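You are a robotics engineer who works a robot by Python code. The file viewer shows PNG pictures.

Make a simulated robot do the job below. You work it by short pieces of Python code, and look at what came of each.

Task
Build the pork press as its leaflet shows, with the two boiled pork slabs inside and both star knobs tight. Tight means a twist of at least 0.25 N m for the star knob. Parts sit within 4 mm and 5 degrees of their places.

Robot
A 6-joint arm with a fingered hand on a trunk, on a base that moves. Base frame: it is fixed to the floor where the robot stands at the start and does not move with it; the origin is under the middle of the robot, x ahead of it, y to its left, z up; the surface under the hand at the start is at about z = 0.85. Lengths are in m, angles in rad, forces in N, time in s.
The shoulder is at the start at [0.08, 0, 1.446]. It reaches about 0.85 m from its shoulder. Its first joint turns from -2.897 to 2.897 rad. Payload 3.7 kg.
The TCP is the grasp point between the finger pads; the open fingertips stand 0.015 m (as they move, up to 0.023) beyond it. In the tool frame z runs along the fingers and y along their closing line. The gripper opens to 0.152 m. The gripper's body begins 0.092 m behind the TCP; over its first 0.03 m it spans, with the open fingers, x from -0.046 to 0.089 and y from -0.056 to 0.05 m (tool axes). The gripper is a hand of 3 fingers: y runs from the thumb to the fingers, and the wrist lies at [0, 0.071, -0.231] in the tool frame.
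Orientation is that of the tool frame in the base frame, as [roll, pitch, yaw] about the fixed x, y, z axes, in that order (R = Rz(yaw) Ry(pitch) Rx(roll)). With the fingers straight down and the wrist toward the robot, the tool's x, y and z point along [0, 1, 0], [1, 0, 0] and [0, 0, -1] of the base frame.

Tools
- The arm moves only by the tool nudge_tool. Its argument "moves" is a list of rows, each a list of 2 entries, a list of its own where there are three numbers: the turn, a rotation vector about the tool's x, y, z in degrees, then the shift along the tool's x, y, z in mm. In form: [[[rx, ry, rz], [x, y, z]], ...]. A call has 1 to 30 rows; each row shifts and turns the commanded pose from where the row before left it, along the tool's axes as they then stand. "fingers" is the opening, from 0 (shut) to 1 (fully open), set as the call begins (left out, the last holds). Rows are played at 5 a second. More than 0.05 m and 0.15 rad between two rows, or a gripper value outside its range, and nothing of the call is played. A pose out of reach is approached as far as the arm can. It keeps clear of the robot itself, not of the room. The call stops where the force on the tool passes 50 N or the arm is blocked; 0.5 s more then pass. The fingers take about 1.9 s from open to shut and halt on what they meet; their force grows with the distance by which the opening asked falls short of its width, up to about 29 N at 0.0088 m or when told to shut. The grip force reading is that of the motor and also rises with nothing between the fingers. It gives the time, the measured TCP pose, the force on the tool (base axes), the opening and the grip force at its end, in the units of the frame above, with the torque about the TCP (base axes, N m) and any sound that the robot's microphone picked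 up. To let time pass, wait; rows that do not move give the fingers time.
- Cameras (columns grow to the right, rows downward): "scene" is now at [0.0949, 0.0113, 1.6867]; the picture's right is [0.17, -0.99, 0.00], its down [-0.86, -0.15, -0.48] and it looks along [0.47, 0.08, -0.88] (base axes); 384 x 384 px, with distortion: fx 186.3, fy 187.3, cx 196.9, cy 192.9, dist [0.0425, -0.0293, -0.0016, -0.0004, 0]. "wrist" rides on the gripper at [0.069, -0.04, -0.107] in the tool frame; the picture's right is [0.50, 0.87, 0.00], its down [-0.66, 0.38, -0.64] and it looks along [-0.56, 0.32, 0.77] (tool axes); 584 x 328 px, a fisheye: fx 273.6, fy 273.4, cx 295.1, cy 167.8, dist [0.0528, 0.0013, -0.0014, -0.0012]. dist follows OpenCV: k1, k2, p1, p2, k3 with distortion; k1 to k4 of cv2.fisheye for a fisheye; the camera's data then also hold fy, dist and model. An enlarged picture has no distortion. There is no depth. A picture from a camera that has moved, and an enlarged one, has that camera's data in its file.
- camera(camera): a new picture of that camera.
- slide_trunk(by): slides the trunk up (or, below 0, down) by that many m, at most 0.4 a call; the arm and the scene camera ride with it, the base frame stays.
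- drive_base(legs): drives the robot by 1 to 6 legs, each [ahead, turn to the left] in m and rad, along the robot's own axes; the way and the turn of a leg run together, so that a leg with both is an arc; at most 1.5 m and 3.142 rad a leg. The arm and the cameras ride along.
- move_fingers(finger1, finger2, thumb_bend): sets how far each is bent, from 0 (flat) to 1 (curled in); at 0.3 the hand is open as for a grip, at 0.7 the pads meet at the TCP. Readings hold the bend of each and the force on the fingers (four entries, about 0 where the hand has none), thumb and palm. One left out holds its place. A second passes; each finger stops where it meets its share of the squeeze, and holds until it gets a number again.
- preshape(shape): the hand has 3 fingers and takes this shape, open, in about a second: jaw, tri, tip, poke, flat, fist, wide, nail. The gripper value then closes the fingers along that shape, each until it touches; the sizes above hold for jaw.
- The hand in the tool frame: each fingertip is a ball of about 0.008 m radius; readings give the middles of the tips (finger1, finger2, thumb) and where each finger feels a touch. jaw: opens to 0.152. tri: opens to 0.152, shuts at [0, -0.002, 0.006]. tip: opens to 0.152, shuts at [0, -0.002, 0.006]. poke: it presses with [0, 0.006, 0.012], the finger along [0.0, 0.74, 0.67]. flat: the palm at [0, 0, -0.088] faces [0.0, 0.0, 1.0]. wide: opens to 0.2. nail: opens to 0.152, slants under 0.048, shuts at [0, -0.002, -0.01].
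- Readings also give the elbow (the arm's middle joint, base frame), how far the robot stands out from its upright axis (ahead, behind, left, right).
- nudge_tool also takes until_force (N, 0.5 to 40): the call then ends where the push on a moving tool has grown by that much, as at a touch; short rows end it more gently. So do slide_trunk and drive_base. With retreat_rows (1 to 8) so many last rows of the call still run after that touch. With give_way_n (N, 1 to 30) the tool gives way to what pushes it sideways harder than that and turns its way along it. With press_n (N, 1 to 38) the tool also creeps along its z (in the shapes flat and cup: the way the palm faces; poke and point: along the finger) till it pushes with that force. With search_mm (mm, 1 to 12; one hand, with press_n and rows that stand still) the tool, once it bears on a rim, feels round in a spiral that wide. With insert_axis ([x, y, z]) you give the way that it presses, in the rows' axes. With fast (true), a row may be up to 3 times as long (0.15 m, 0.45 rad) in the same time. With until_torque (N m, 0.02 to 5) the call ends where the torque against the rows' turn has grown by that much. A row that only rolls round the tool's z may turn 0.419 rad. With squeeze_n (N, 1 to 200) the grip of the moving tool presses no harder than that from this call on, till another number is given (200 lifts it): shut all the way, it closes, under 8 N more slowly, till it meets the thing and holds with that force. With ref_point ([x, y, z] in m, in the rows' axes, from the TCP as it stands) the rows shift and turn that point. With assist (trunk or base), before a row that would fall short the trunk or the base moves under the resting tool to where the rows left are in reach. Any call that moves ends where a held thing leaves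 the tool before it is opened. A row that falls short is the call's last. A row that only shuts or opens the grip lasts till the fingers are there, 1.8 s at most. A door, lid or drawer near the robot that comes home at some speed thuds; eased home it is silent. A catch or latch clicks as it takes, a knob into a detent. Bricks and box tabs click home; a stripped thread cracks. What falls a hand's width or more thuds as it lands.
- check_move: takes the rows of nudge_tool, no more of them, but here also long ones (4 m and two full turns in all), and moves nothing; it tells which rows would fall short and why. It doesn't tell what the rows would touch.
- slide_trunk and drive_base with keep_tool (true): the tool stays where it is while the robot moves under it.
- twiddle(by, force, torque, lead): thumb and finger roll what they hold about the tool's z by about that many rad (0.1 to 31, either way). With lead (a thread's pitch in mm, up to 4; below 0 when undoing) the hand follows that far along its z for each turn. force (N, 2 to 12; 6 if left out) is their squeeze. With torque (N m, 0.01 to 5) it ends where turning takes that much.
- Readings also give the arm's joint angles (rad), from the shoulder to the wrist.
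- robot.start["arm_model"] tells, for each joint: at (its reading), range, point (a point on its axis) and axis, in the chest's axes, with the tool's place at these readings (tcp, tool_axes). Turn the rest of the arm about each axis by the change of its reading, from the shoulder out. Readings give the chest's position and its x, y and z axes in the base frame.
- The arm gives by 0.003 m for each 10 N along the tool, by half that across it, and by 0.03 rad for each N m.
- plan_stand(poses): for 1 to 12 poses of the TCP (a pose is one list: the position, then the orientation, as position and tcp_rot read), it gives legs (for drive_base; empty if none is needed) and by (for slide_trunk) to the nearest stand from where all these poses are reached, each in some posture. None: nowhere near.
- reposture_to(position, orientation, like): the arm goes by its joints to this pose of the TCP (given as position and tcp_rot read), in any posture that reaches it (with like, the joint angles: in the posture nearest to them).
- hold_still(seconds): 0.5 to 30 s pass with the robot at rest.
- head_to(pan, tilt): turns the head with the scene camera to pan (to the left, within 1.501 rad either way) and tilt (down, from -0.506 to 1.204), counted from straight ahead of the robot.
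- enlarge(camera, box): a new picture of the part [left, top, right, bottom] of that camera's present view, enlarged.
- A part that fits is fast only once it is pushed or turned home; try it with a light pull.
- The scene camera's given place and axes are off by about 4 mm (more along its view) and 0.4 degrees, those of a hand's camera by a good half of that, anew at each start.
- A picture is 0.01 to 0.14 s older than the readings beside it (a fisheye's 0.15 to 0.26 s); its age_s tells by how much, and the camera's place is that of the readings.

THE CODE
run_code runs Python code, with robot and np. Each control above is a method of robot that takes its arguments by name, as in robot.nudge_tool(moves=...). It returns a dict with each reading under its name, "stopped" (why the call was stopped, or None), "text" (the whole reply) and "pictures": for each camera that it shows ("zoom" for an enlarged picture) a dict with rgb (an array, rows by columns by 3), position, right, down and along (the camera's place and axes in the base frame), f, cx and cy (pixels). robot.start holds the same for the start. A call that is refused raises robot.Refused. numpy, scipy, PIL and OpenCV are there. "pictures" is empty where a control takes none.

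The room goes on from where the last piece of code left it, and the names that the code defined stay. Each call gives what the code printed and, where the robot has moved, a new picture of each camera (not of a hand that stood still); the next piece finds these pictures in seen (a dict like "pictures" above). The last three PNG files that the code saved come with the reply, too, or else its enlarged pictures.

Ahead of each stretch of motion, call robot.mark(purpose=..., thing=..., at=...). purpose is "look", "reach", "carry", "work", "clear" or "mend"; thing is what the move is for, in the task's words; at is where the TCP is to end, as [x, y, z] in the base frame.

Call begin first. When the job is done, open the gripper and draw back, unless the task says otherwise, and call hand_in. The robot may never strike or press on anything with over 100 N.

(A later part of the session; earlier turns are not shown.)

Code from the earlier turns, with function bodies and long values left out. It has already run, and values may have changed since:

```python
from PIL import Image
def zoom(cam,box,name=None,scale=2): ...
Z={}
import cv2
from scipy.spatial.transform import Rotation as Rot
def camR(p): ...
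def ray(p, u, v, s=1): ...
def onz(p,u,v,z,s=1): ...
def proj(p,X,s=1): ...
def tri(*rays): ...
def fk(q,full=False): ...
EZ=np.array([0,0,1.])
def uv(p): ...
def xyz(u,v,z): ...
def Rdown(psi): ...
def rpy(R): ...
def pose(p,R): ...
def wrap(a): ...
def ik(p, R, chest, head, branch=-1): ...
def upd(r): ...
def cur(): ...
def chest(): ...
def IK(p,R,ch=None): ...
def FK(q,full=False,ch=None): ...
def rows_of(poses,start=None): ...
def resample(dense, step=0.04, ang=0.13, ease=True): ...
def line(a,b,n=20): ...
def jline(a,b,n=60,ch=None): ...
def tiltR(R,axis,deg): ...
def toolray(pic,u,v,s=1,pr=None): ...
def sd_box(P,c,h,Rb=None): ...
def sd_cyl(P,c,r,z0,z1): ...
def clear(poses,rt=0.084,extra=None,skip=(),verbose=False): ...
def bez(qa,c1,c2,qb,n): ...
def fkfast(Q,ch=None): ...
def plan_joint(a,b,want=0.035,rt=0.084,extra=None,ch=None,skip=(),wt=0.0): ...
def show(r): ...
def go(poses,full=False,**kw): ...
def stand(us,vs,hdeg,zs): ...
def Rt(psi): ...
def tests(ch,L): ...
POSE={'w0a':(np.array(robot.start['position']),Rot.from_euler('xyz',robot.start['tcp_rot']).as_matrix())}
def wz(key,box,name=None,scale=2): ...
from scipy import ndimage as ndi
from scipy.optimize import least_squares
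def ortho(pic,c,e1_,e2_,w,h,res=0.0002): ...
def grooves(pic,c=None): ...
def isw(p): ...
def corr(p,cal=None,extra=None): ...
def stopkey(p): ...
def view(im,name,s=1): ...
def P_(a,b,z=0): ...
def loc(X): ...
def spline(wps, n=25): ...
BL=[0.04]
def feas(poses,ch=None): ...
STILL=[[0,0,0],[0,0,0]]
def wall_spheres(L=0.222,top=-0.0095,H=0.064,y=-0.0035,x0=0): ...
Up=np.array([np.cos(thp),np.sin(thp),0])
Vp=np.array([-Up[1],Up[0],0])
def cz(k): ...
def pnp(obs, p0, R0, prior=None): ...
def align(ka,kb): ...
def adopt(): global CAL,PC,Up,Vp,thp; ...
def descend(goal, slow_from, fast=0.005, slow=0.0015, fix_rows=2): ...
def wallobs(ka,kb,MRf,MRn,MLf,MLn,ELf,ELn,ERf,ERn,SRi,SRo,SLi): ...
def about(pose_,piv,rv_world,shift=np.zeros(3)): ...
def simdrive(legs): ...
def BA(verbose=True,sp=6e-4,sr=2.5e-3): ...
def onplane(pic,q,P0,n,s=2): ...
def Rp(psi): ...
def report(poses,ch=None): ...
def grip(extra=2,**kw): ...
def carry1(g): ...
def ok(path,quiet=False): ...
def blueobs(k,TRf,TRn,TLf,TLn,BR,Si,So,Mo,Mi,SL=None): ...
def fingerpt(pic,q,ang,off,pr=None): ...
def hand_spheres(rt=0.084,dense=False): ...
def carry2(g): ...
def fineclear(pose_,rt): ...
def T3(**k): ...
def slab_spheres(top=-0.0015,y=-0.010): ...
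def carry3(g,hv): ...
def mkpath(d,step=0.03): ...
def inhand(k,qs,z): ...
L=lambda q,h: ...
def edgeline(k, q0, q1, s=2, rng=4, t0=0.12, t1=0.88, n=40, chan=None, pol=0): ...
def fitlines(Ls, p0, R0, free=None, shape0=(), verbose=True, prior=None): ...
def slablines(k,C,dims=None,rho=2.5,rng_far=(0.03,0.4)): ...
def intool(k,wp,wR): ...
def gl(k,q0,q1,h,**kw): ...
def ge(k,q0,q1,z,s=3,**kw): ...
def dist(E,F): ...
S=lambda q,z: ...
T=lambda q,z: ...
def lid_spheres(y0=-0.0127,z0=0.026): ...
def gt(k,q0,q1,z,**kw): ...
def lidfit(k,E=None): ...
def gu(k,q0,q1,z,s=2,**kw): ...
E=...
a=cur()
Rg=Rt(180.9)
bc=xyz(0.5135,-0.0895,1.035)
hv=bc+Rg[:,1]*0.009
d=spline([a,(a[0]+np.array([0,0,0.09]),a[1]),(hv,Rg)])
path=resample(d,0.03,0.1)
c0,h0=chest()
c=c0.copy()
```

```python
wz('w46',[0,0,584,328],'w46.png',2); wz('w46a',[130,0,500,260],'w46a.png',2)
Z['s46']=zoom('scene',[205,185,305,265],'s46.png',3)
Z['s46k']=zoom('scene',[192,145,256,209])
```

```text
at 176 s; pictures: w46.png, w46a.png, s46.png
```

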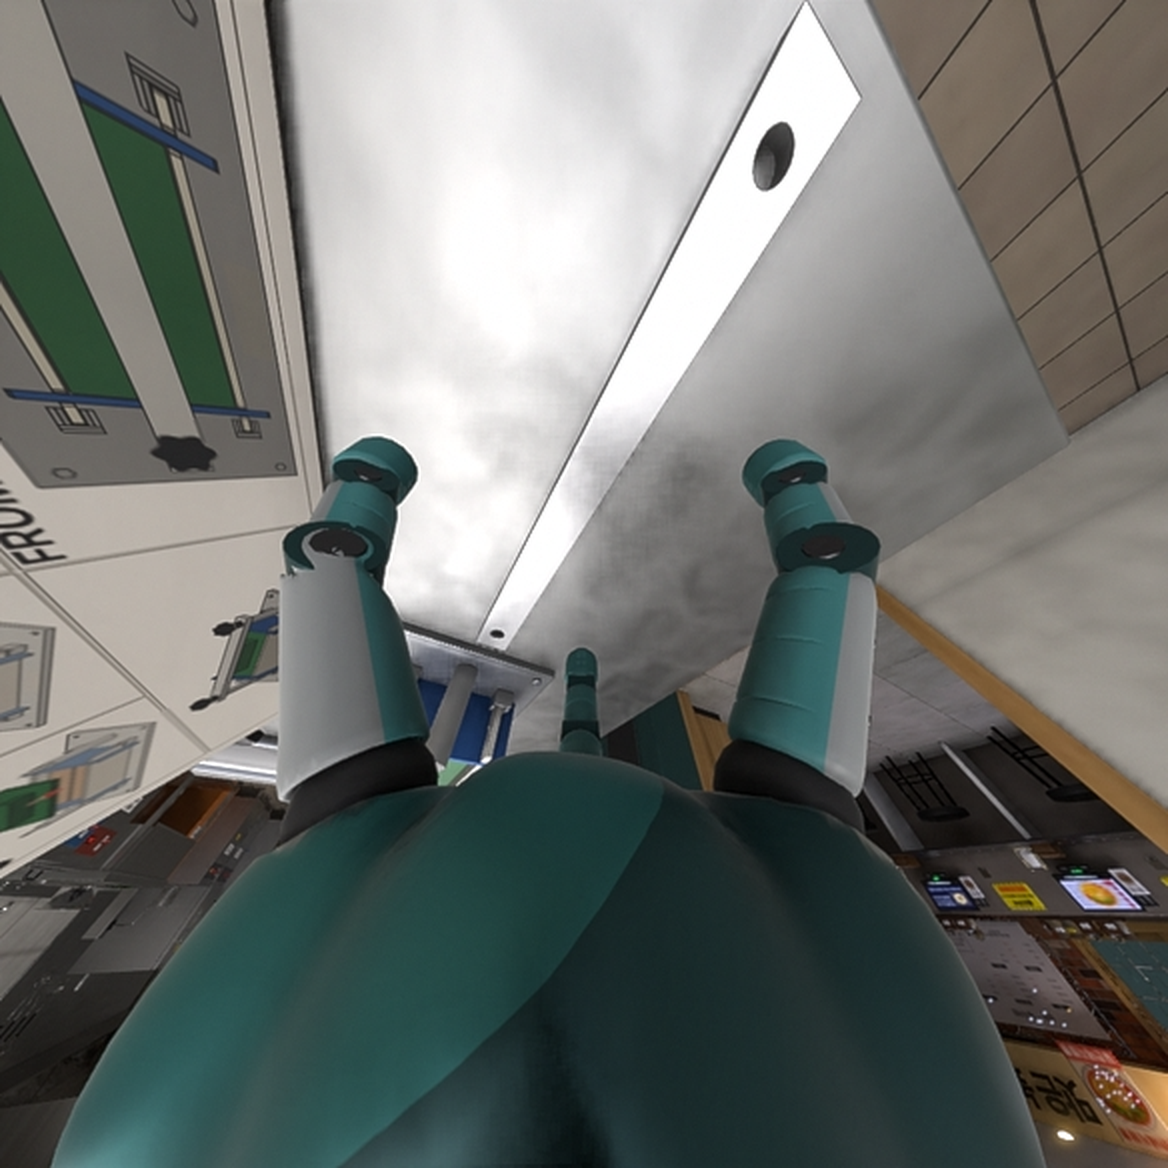

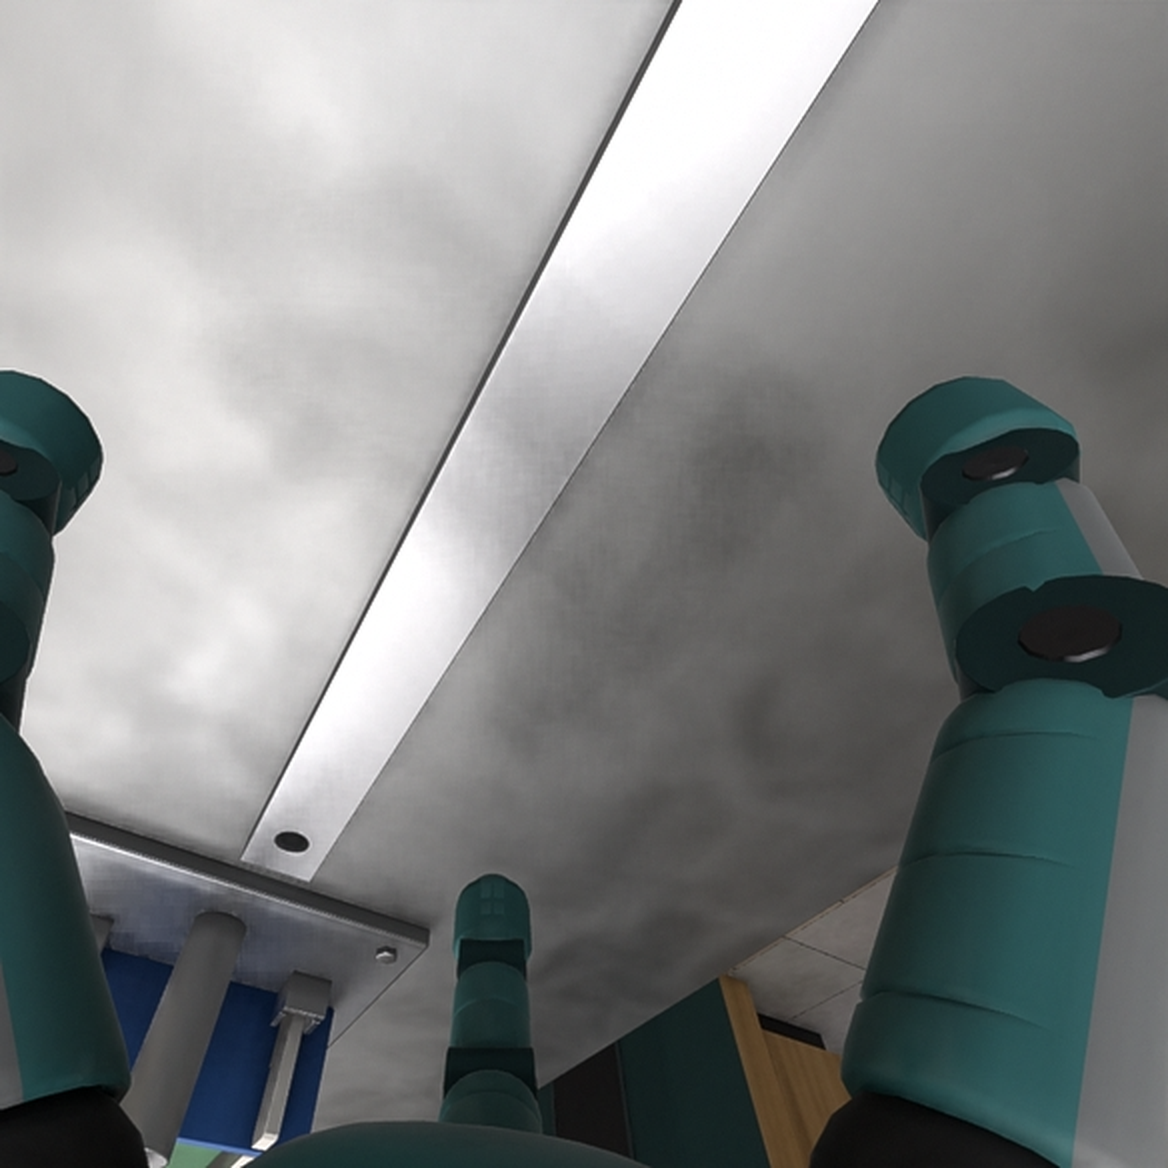

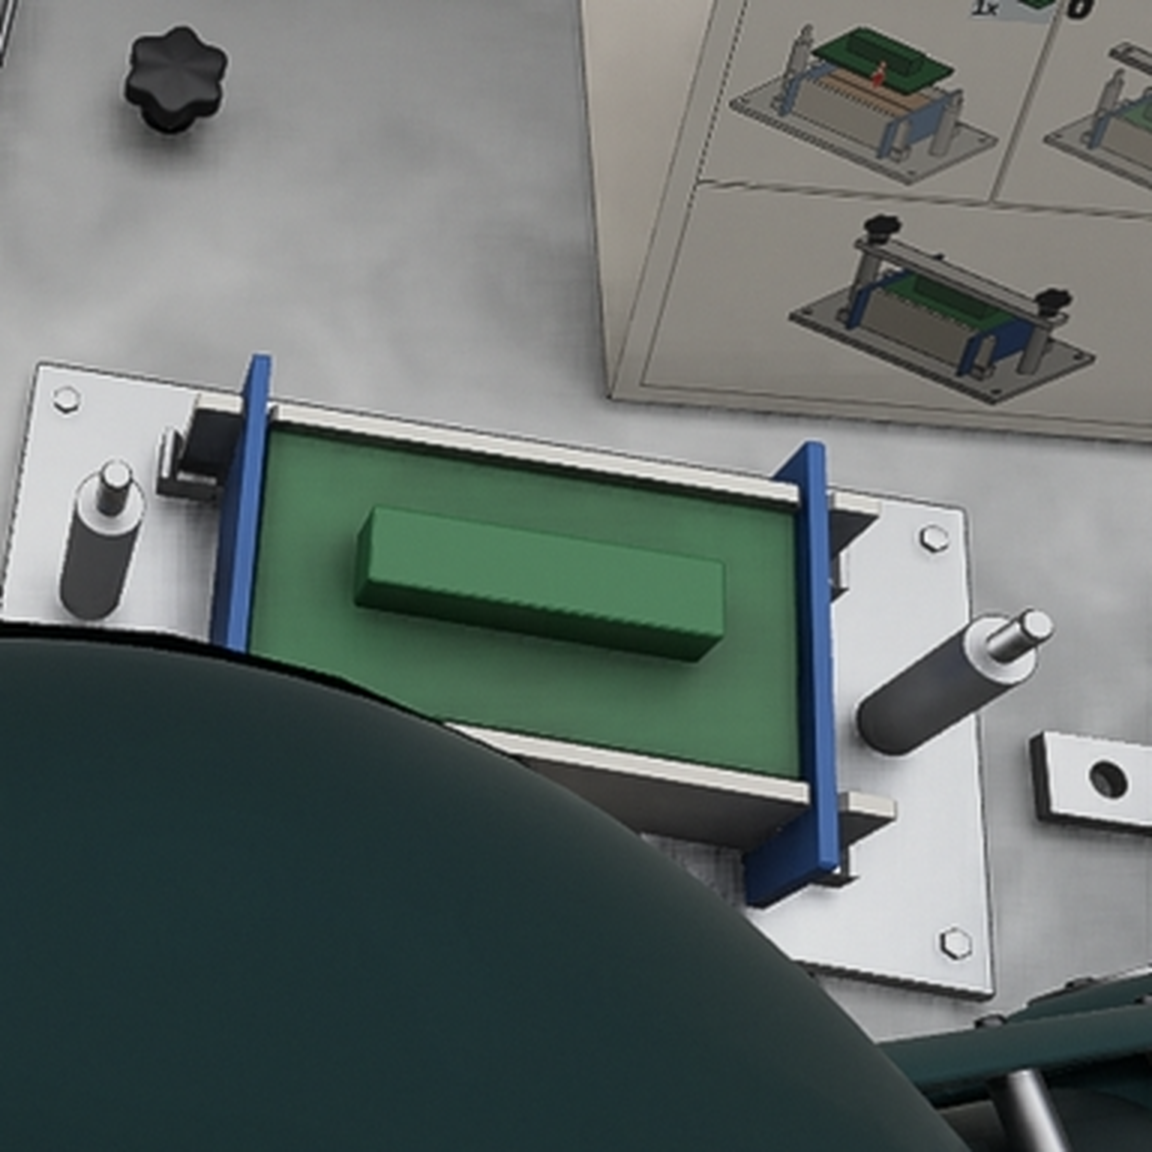

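```python
def hole(k,q,z,rad=9,thr=None,dark=True):
    # centre and diameter of a dark round hole on the plane z, from an orthographic resample
    c=cz(k); s=2 if isw(Z[k]) else 3; X0=onz(c,*q,z,s); g=np.arange(-rad,rad+0.01,0.1)/1000
    X=X0+g[:,None,None]*Up+g[None,:,None]*Vp; px=proj(c,X.reshape(-1,3)).reshape(len(g),len(g),2)
    im=ndi.map_coordinates(Z[k]['rgb'].astype(float).mean(2),[px[...,1],px[...,0]],order=1)
    n=len(g)//2; pts=[]
    for t in np.radians(np.arange(0,360,6)):
        rr=np.arange(35,n); pr=ndi.map_coordinates(im,[n+rr*np.cos(t),n+rr*np.sin(t)],order=1)
        G=ndi.gaussian_filter1d(pr,2,order=1)*(1 if dark else -1); i=np.argmax(G); pts.append([rr[i]*np.cos(t),rr[i]*np.sin(t)])
    pts=np.array(pts)*0.1
    s_=least_squares(lambda x:np.linalg.norm(pts-x[:2],axis=1)-x[2],[0,0,6],loss='soft_l1',f_scale=0.2)
    return X0+(Up*s_.x[0]+Vp*s_.x[1])/1000,2*s_.x[2],np.median(np.abs(s_.fun))
p,R=cur()
for z in (0.860,0.862,0.864):
    A,dA,eA=hole('w46',(774,156),z); B,dB,eB=hole('w46a',(291,842),z)
    print(z,(R.T@(A-p)*1000).round(2),round(dA,2),round(eA,2),(R.T@(B-p)*1000).round(2),round(dB,2),round(eB,2),np.linalg.norm(A-B)*1000)
    print('   near',gt('w46a',(879,0),(312,880),z,rng=2),'far',gt('w46a',(681,0),(242,862),z,rng=1.5,chan=[1,1,1],pol=-1),gt('w46a',(681,0),(242,862),z,rng=1.5,chan=[1,1,1],pol=1))
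```

```text
0.86 [141.26  -8.42  52.88] 12.7 0.06 [-139.46   -9.07   52.32] 12.43 0.12 280.7192842409101
   near ([[103.06, 5.46], [-89.45, 4.99]], 40, 0.05) far ([[87.06, -22.57], [-96.94, -22.71]], 40, 0.07) ([[12.22, -21.77], [-97.16, -21.38]], 4, 0.03)
0.862 [140.32  -8.79  50.88] 12.53 0.06 [-136.87   -9.42   50.32] 12.27 0.12 277.19086299993535
   near ([[102.61, 4.92], [-87.48, 4.46]], 40, 0.05) far ([[86.81, -22.76], [-94.88, -22.9]], 40, 0.07) ([[12.91, -21.97], [-95.1, -21.58]], 4, 0.03)
0.864 [139.4   -9.18  48.87] 12.37 0.06 [-134.27   -9.8    48.33] 12.12 0.1 273.66805133002134
   near ([[102.16, 4.38], [-85.52, 3.92]], 40, 0.05) far ([[86.56, -22.95], [-92.82, -23.09]], 40, 0.07) ([[13.6, -22.17], [-93.03, -21.79]], 4, 0.03)
at 176 s; pictures: none, as the robot has not moved
```

```python
p,R=cur()
g1=(p+R@np.array([0.0022,0,0.025]),R@Rot.from_rotvec([0,0,np.radians(0.13)]).as_matrix())
path=descend(g1,0.99,slow=0.0036,fix_rows=3); print(len(path))
r=go(rows_of(path)+[STILL]*3,fingers=0.305)
print(r['fingertips'],r['bend'])
wz('w47a',[130,0,500,260],'w47a.png',2); wz('w47',[0,0,584,328])
None
```

```text
7
stopped None | t 178.6 | uvz [ 0.5061 -0.0901  0.888 ] rot [179.97   0.   -99.75] F [0.1, 0.1, 0.1] T [0.01, 0.02, 0.0] gap 0.0473 grip 0.2 ff [0.0, 0.0, 0.0, 0.0, 0.0, 0.0]
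    ['mean force: [-0.04, -0.05, -0.28]', "joints allow a turn about the tool's z of: [0.873, -0.349]"]
[[0.0263, 0.0149, -0.0117], [-0.0258, 0.015, -0.011], [0.0002, -0.0318, -0.0065]] [0.64, 0.64, 0.49]
at 179 s; pictures: scene, wrist, w47a.png
```

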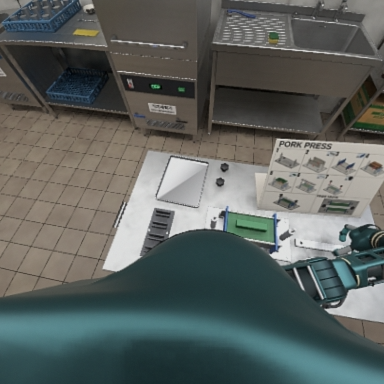

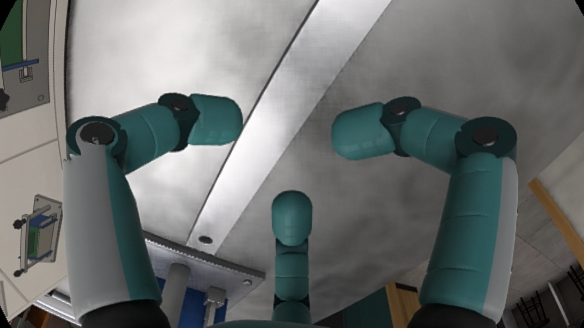

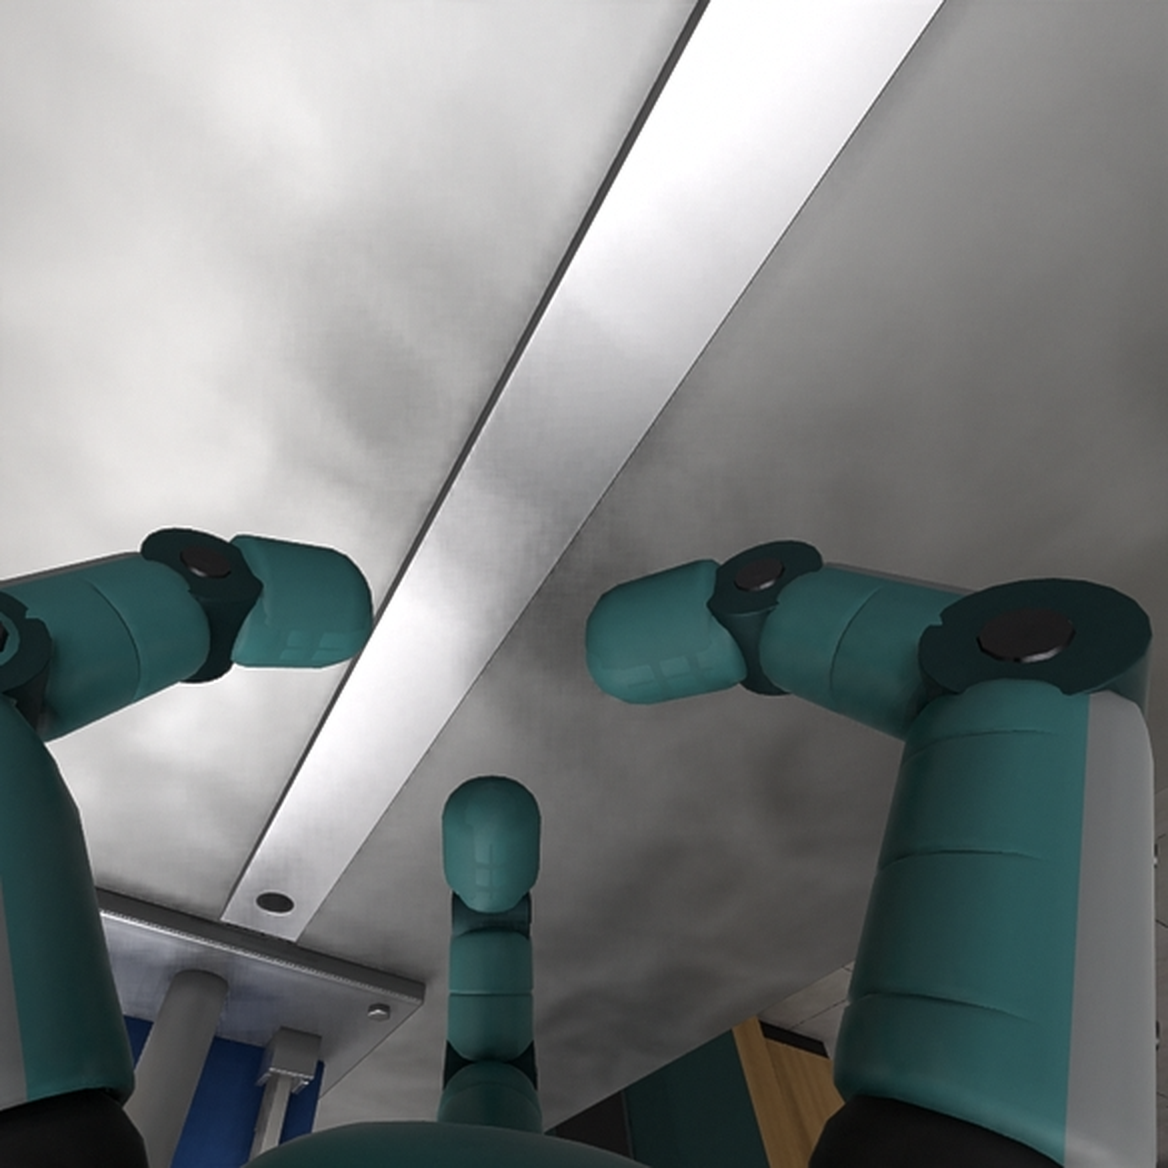

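```python
r_=robot.camera(camera='wrist'); print(r_['text']); print([k for k in r_.keys()])
w=cz('w47a'); p,R=POSE['w47a']
A,dA,eA=hole('w47a',(275,902),0.8632); print((R.T@(A-p)*1000).round(2),dA)
print('   near',gt('w47a',(944,0),(297,940),0.8632,rng=2),'far',gt('w47a',(709,0),(385,620),0.8632,rng=1.5,chan=[1,1,1],pol=-1))
def overlay(k,tips,name,rad=0.008):
    im=np.array(Image.fromarray(Z[k]['rgb']).resize((1168,1168),Image.LANCZOS)); c=cz(k); p,R=POSE[k]
    for t in tips:
        X=p+R@np.array(t); q=proj(c,X,2)[0]; d=X-c['position']; d/=np.linalg.norm(d); e1=np.cross(d,EZ); e1/=np.linalg.norm(e1); e2=np.cross(d,e1)
        C=proj(c,np.array([X+rad*(np.cos(t_)*e1+np.sin(t_)*e2) for t_ in np.linspace(0,6.283,40)]),2)
        cv2.polylines(im,[C.astype(np.int32)],True,(255,255,0),1); cv2.circle(im,tuple(int(x) for x in q),3,(255,0,0),-1)
    Image.fromarray(im).save(name)
overlay('w47a',r['fingertips'],'a.png')
overlay('w41',[[0.0096, 0.0057, 0.0015], [-0.0101, 0.0055, 0.0015], [0.0004, -0.0299, 0.0066]],'b.png')
```

```text
taken
['stopped', 'text', 'taken', 'pictures']
[-133.81  -10.4    24.79] 11.97774324968749
   near ([[98.87, 3.88], [-81.46, 3.26]], 40, 0.05) far ([[87.75, -23.22], [9.67, -23.05]], 39, 0.08)
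at 179 s; pictures: a.png, b.png
```

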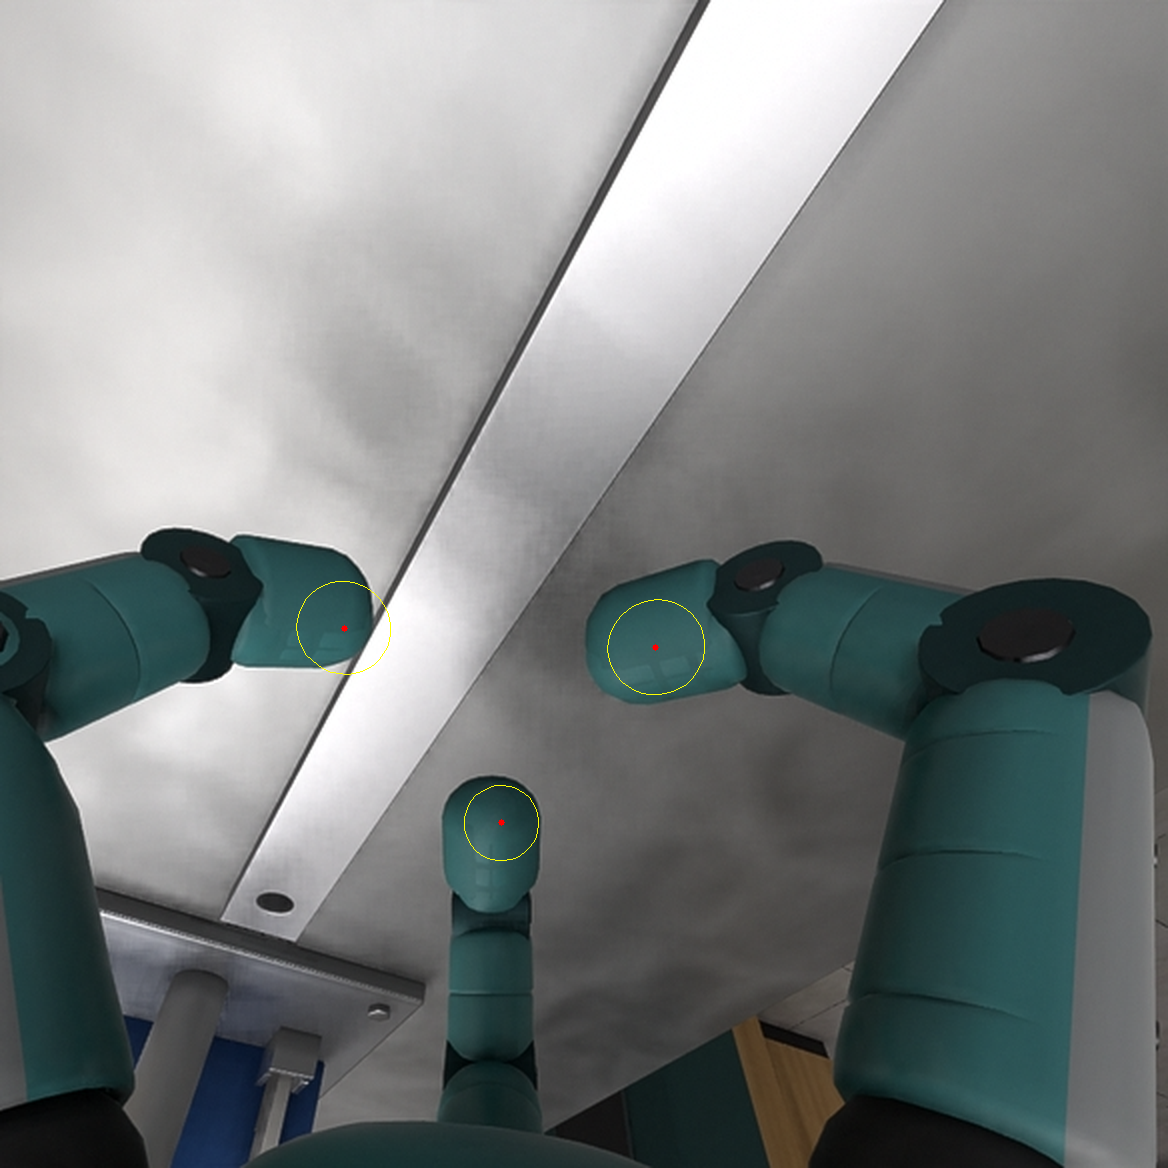

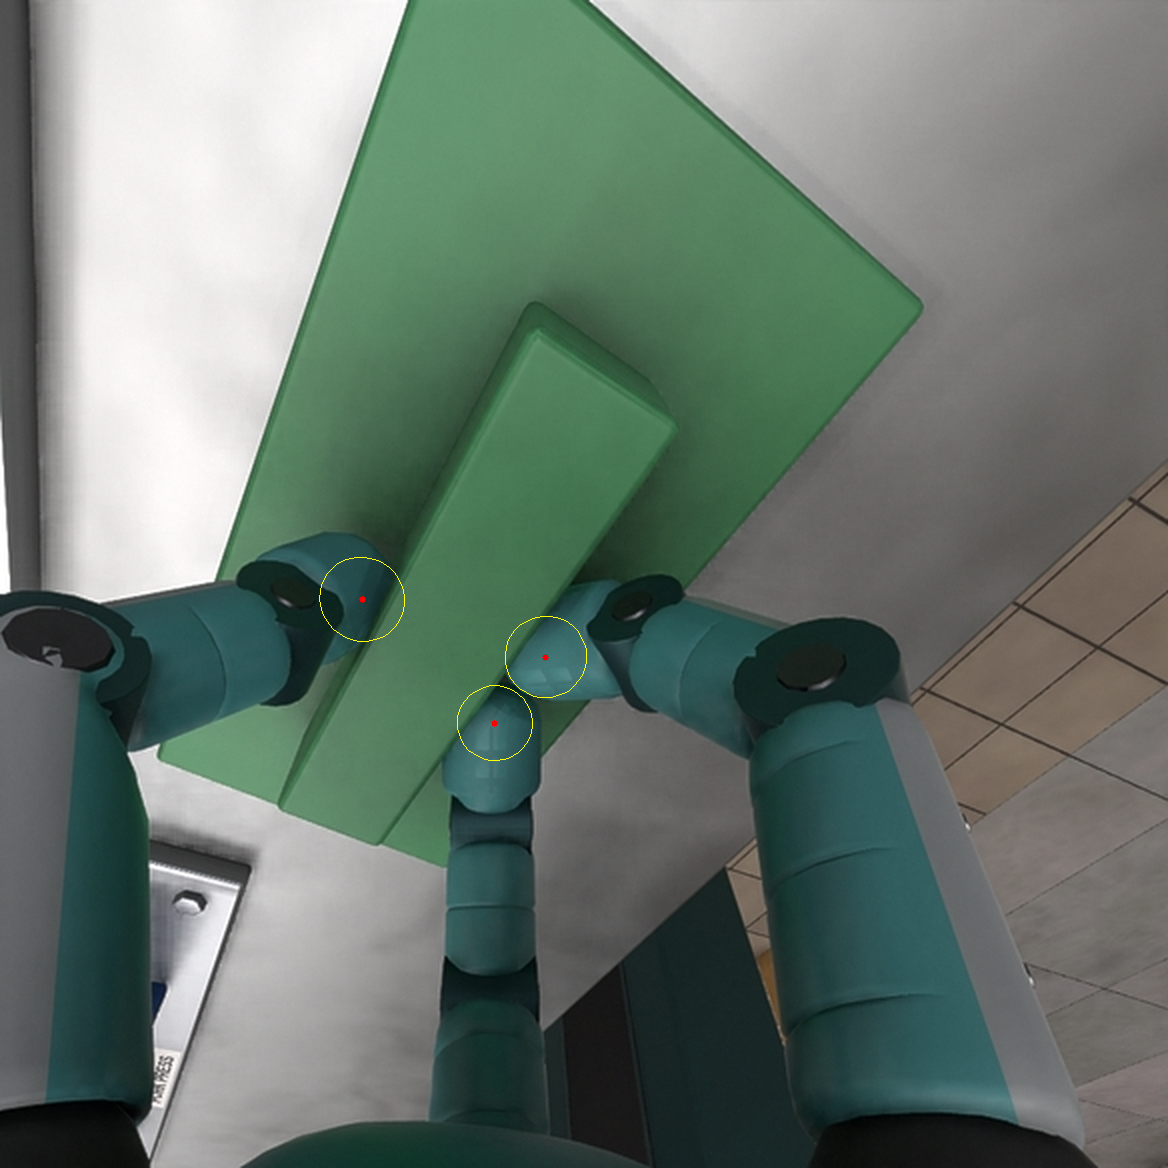

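```python
def fp(k,q,az,off):
    c=cz(k); p,R=POSE[k]; o,d=ray(c,*q,2); o=R.T@(o-p); d=R.T@d
    er=np.array([np.cos(np.radians(az)),np.sin(np.radians(az)),0]); n=np.cross([0,0,1],er)
    if n@o<0: n=-n
    t=(off-n@o)/(n@d); X=o+d*t; return np.array([X@er,X[2]])*1000
for k,th_,f1 in [('w45',[(246,573),(-3,630)],[(770,545),(952,638)]),('w47a',[(205,562)],[(760,575),(1026,634)]),('w41',[(292,593),(55,640)],[(631,606),(811,668)])]:
    print(k,'thumb',[fp(k,q,270,o).round(1) for q,o in zip(th_,(0.009,0.011))],'f1',[fp(k,q,30,o).round(1) for q,o in zip(f1,(0.009,0.011))])
# silhouettes, cut with the middle plane
for k,tq,fq in [('w45',[(290,511),(325,519),(347,545),(355,575),(348,600),(320,625)],[(690,512),(655,521),(632,548),(625,580),(634,608),(660,628)]),
                ('w47a',[(240,535),(335,549),(362,572),(372,605),(370,640),(350,660),(320,667),(238,666)],[(712,560),(625,584),(597,605),(586,635),(590,670),(610,695),(640,703),(742,684)])]:
    print(k,'thumb',[fp(k,q,270,0).round(1).tolist() for q in tq]); print(k,'f1',[fp(k,q,30,0).round(1).tolist() for q in fq])
wz('w47t',[150,70,270,160],'a.png',2); wz('w47f',[315,80,435,170],'b.png',2)
None
```

```text
w45 thumb [array([ 48.3, -18.7]), array([ 64.6, -50.1])] f1 [array([ 52.3, -13.6]), array([ 60.5, -48.6])]
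w47a thumb [array([ 53.9, -18.9])] f1 [array([ 48.5, -17.9]), array([ 65.2, -49.9])]
w41 thumb [array([ 41.5, -14.9]), array([ 60.5, -45.7])] f1 [array([31. , -9.7]), array([ 48.8, -42.5])]
w45 thumb [[49.1, 22.7], [42.5, 26.6], [36.4, 20.6], [32.9, 10.8], [32.6, 1.2], [35.5, -10.0]]
w45 f1 [[45.9, 25.9], [38.9, 29.7], [32.5, 23.2], [29.1, 12.2], [29.1, 1.1], [32.3, -8.5]]
w47a thumb [[54.3, 7.2], [38.5, 18.4], [32.1, 14.7], [28.4, 4.9], [27.0, -6.3], [29.3, -14.2], [33.5, -19.2], [44.3, -26.6]]
w47a f1 [[44.8, 6.7], [28.6, 12.8], [22.1, 10.2], [18.7, 1.8], [18.2, -9.4], [20.8, -18.3], [25.2, -23.3], [40.1, -28.4]]
at 179 s; pictures: a.png, b.png
```

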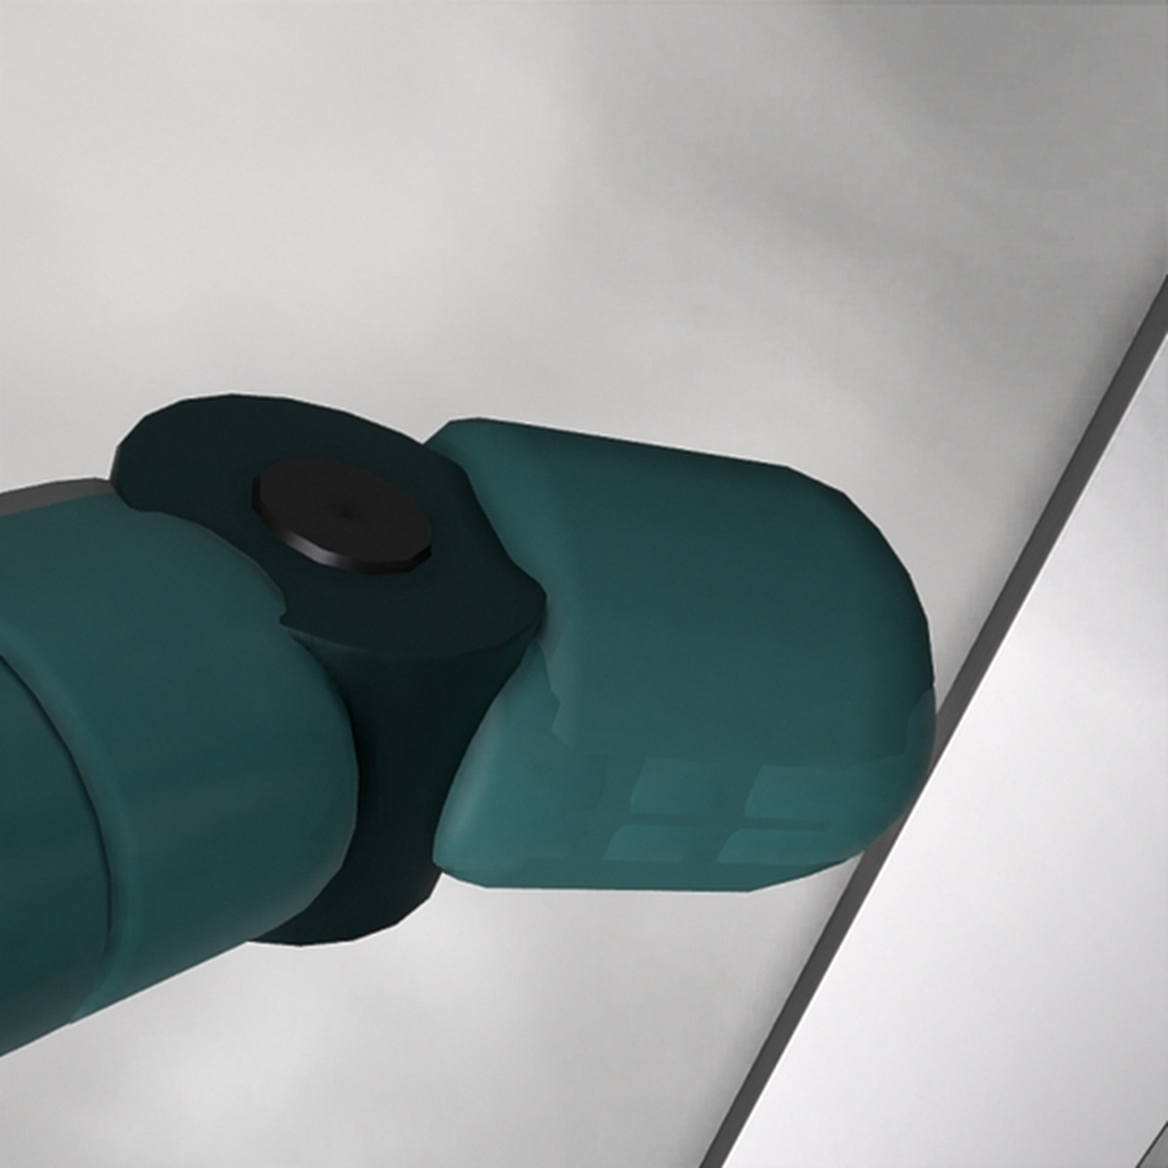

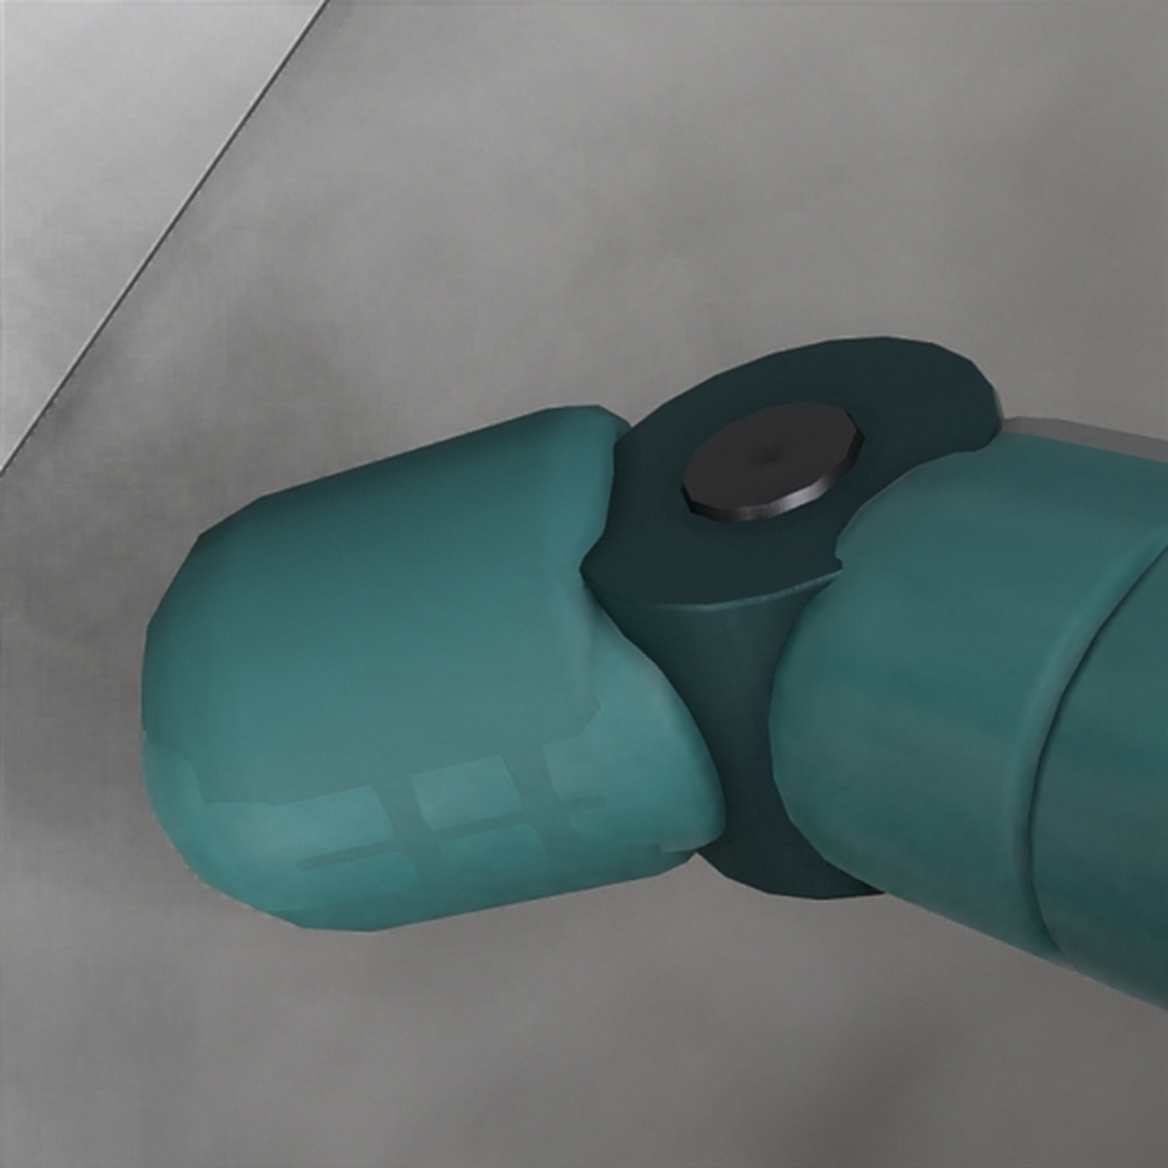

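```python
wz('w47',[0,0,584,328],'w47.png',2); wz('w47r',[330,0,470,60],'w47r.png',2)
w=cz('w47'); p,R=POSE['w47']
X=p+R@np.array([0.1375,-0.0095,0.0248]); print(proj(w,X,2))
```

```text
[[826.0188 109.2977]]
at 179 s; pictures: w47.png, w47r.png
```

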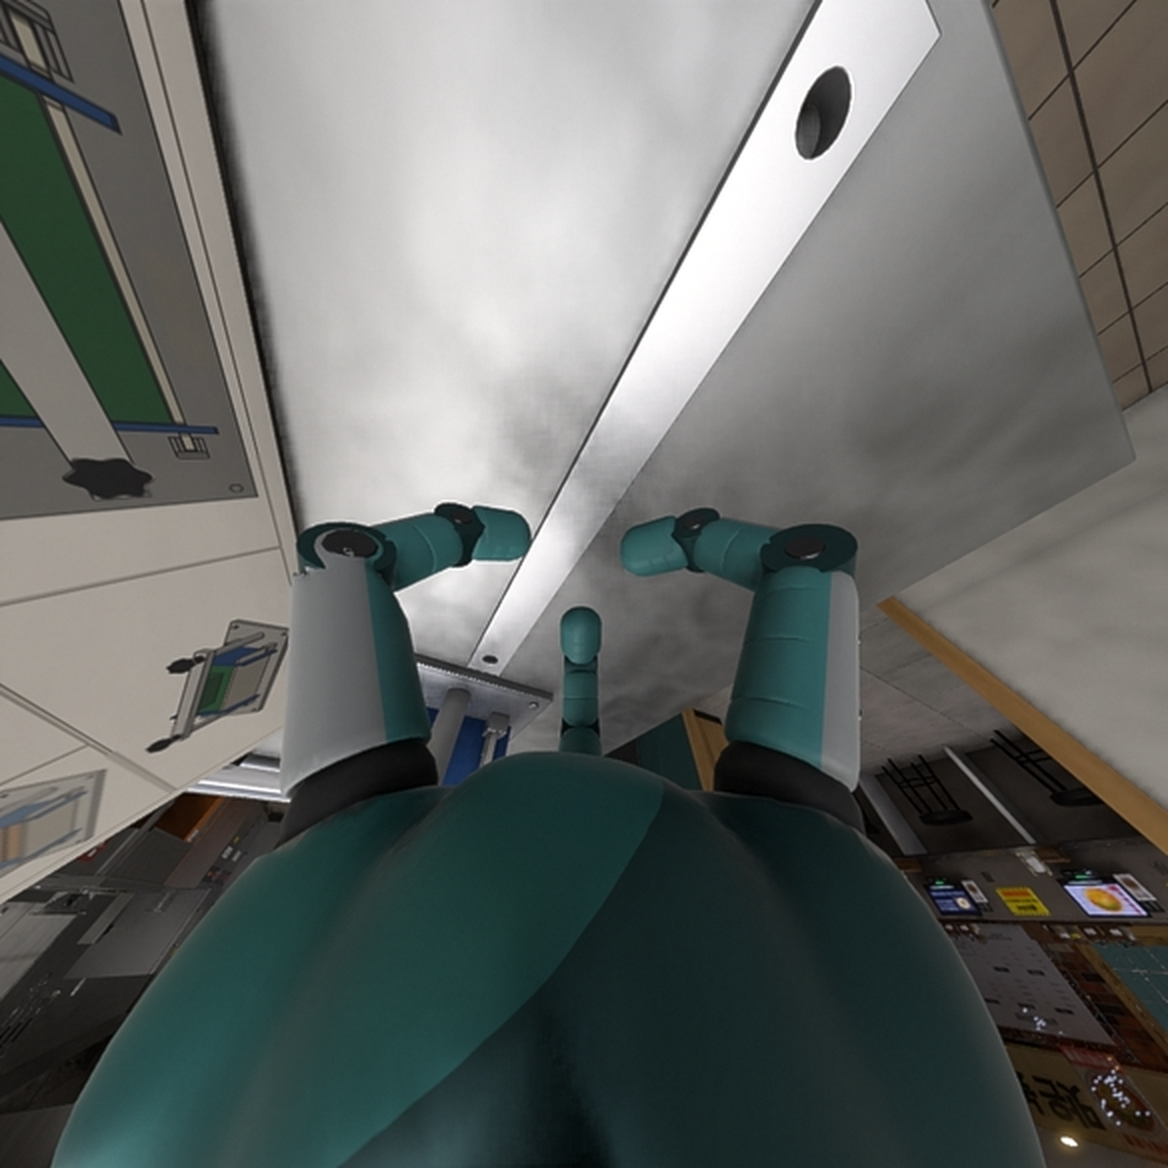

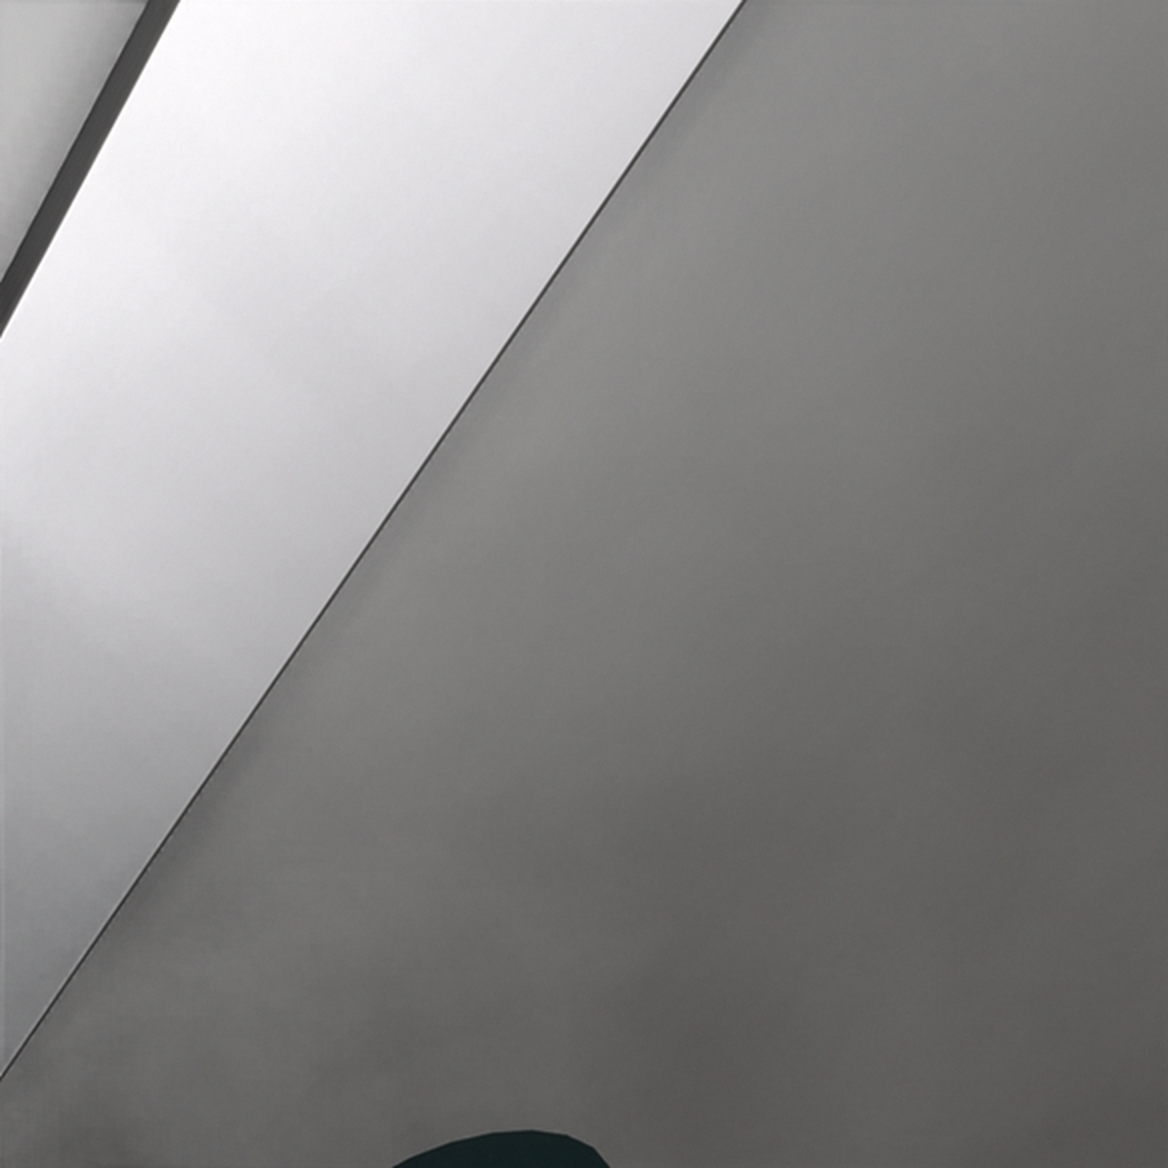

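```python
p,R=cur()
for z in (0.861,0.862,0.863):
    A,dA,eA=hole('w47',(823,112),z); B,dB,eB=hole('w47a',(275,902),z)
    print(z,(R.T@(A-p)*1000).round(2),round(dA,2),(R.T@(B-p)*1000).round(2),round(dB,2),round(np.linalg.norm(A-B)*1000,2))
A,_,_=hole('w47',(823,112),0.8615); B,_,_=hole('w47a',(275,902),0.8615)
m=R.T@((A+B)/2-p); print('mid',m*1000)
robot.mark(purpose='reach',thing='steel bar',at=[float(p[0]),float(p[1]),0.868])
r=upd(robot.preshape(shape='tip')); show(r)
g1=(p+R@np.array([m[0],m[1]+0.0095,0.009]),R@Rot.from_rotvec([0,0,np.radians(0.2)]).as_matrix())
path=descend(g1,0.99,slow=0.0013,fix_rows=3); print(len(path))
r=go(rows_of(path),fingers=0.36); print(r['fingertips'],r['bend'])
r=go([[[0,0,0],[0,0,2.0]]]*9,until_force=4.0); print(r['fingertips'])
r=go([STILL]*2); print(r['fingertips'])
wz('w48a',[130,0,500,260],'w48a.png',2); wz('w48',[0,0,584,328])
None
```

```text
0.861 [137.72  -9.04  26.99] 12.59 [-137.21   -9.91   26.99] 12.18 274.93
0.862 [137.16  -9.25  25.99] 12.49 [-135.65  -10.13   25.99] 12.09 272.82
0.863 [136.62  -9.5   24.99] 12.39 [-134.12  -10.35   24.99] 11.98 270.74
mid [ 0.5057 -9.5765 26.4943]
stopped None | t 179.5 | uvz [ 0.506  -0.0901  0.8879] rot [179.97   0.   -99.75] F [-0.4, 0.1, -0.1] T [0.02, 0.04, 0.02] gap 0.144 grip 0.1 ff [0.0, 0.0, 0.0, 0.0, 0.1, 0.0]
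7
stopped None | t 181.4 | uvz [ 0.5052 -0.0905  0.8801] rot [179.97   0.   -99.75] F [-0.3, 0.3, 0.6] T [-0.01, -0.02, -0.01] gap 0.0617 grip 10.5 ff [0.0, 0.0, 0.0, 0.0, 0.0, 0.0]
    ["joints allow a turn about the tool's z of: [0.873, -0.349]"]
[[0.0315, 0.0184, 0.0062], [-0.0318, 0.0192, 0.0058], [0.0002, -0.041, 0.006]] [0.55, 0.55, 0.53]
stopped stopped in row 9: the force on the tool changed by as much as was asked; the commanded pose now lies on the row's line, as far along as the tool got | t 183.9 | uvz [ 0.5051 -0.0906  0.8659] rot [179.97   0.   -99.75] F [0.0, -0.9, -0.2] T [0.01, -0.01, 0.01] gap 0.0542 grip 0.0 ff [0.0, 0.5, 0.0, 0.1, 0.0, 0.0]
    ['touch: [-, [-0.0305, 0.0161, 0.0165], -]', "joints allow a turn about the tool's z of: [0.873, -0.349]", "stopped in row 9: the force on the tool changed by as much as was asked; the commanded pose now lies on the row's line, as far along as the tool got"]
[[0.0314, 0.0178, 0.0062], [-0.0301, 0.0178, 0.0063], [-0.0001, -0.0346, 0.0067]]
stopped None | t 184.3 | uvz [ 0.5051 -0.0906  0.8659] rot [179.97   0.   -99.75] F [0.1, 0.2, 2.0] T [0.05, -0.02, -0.03] gap 0.0542 grip 0.1 ff [0.0, 0.9, 0.0, 0.1, 0.1, 0.0]
    ['mean force: [0.15, 0.02, 0.5]', 'touch: [-, [-0.0307, 0.0162, 0.0167], -]', "joints allow a turn about the tool's z of: [0.873, -0.349]"]
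[[0.0314, 0.0178, 0.0062], [-0.0301, 0.0178, 0.0063], [-0.0001, -0.0346, 0.0067]]
at 184 s; pictures: scene, wrist, w48a.png
```

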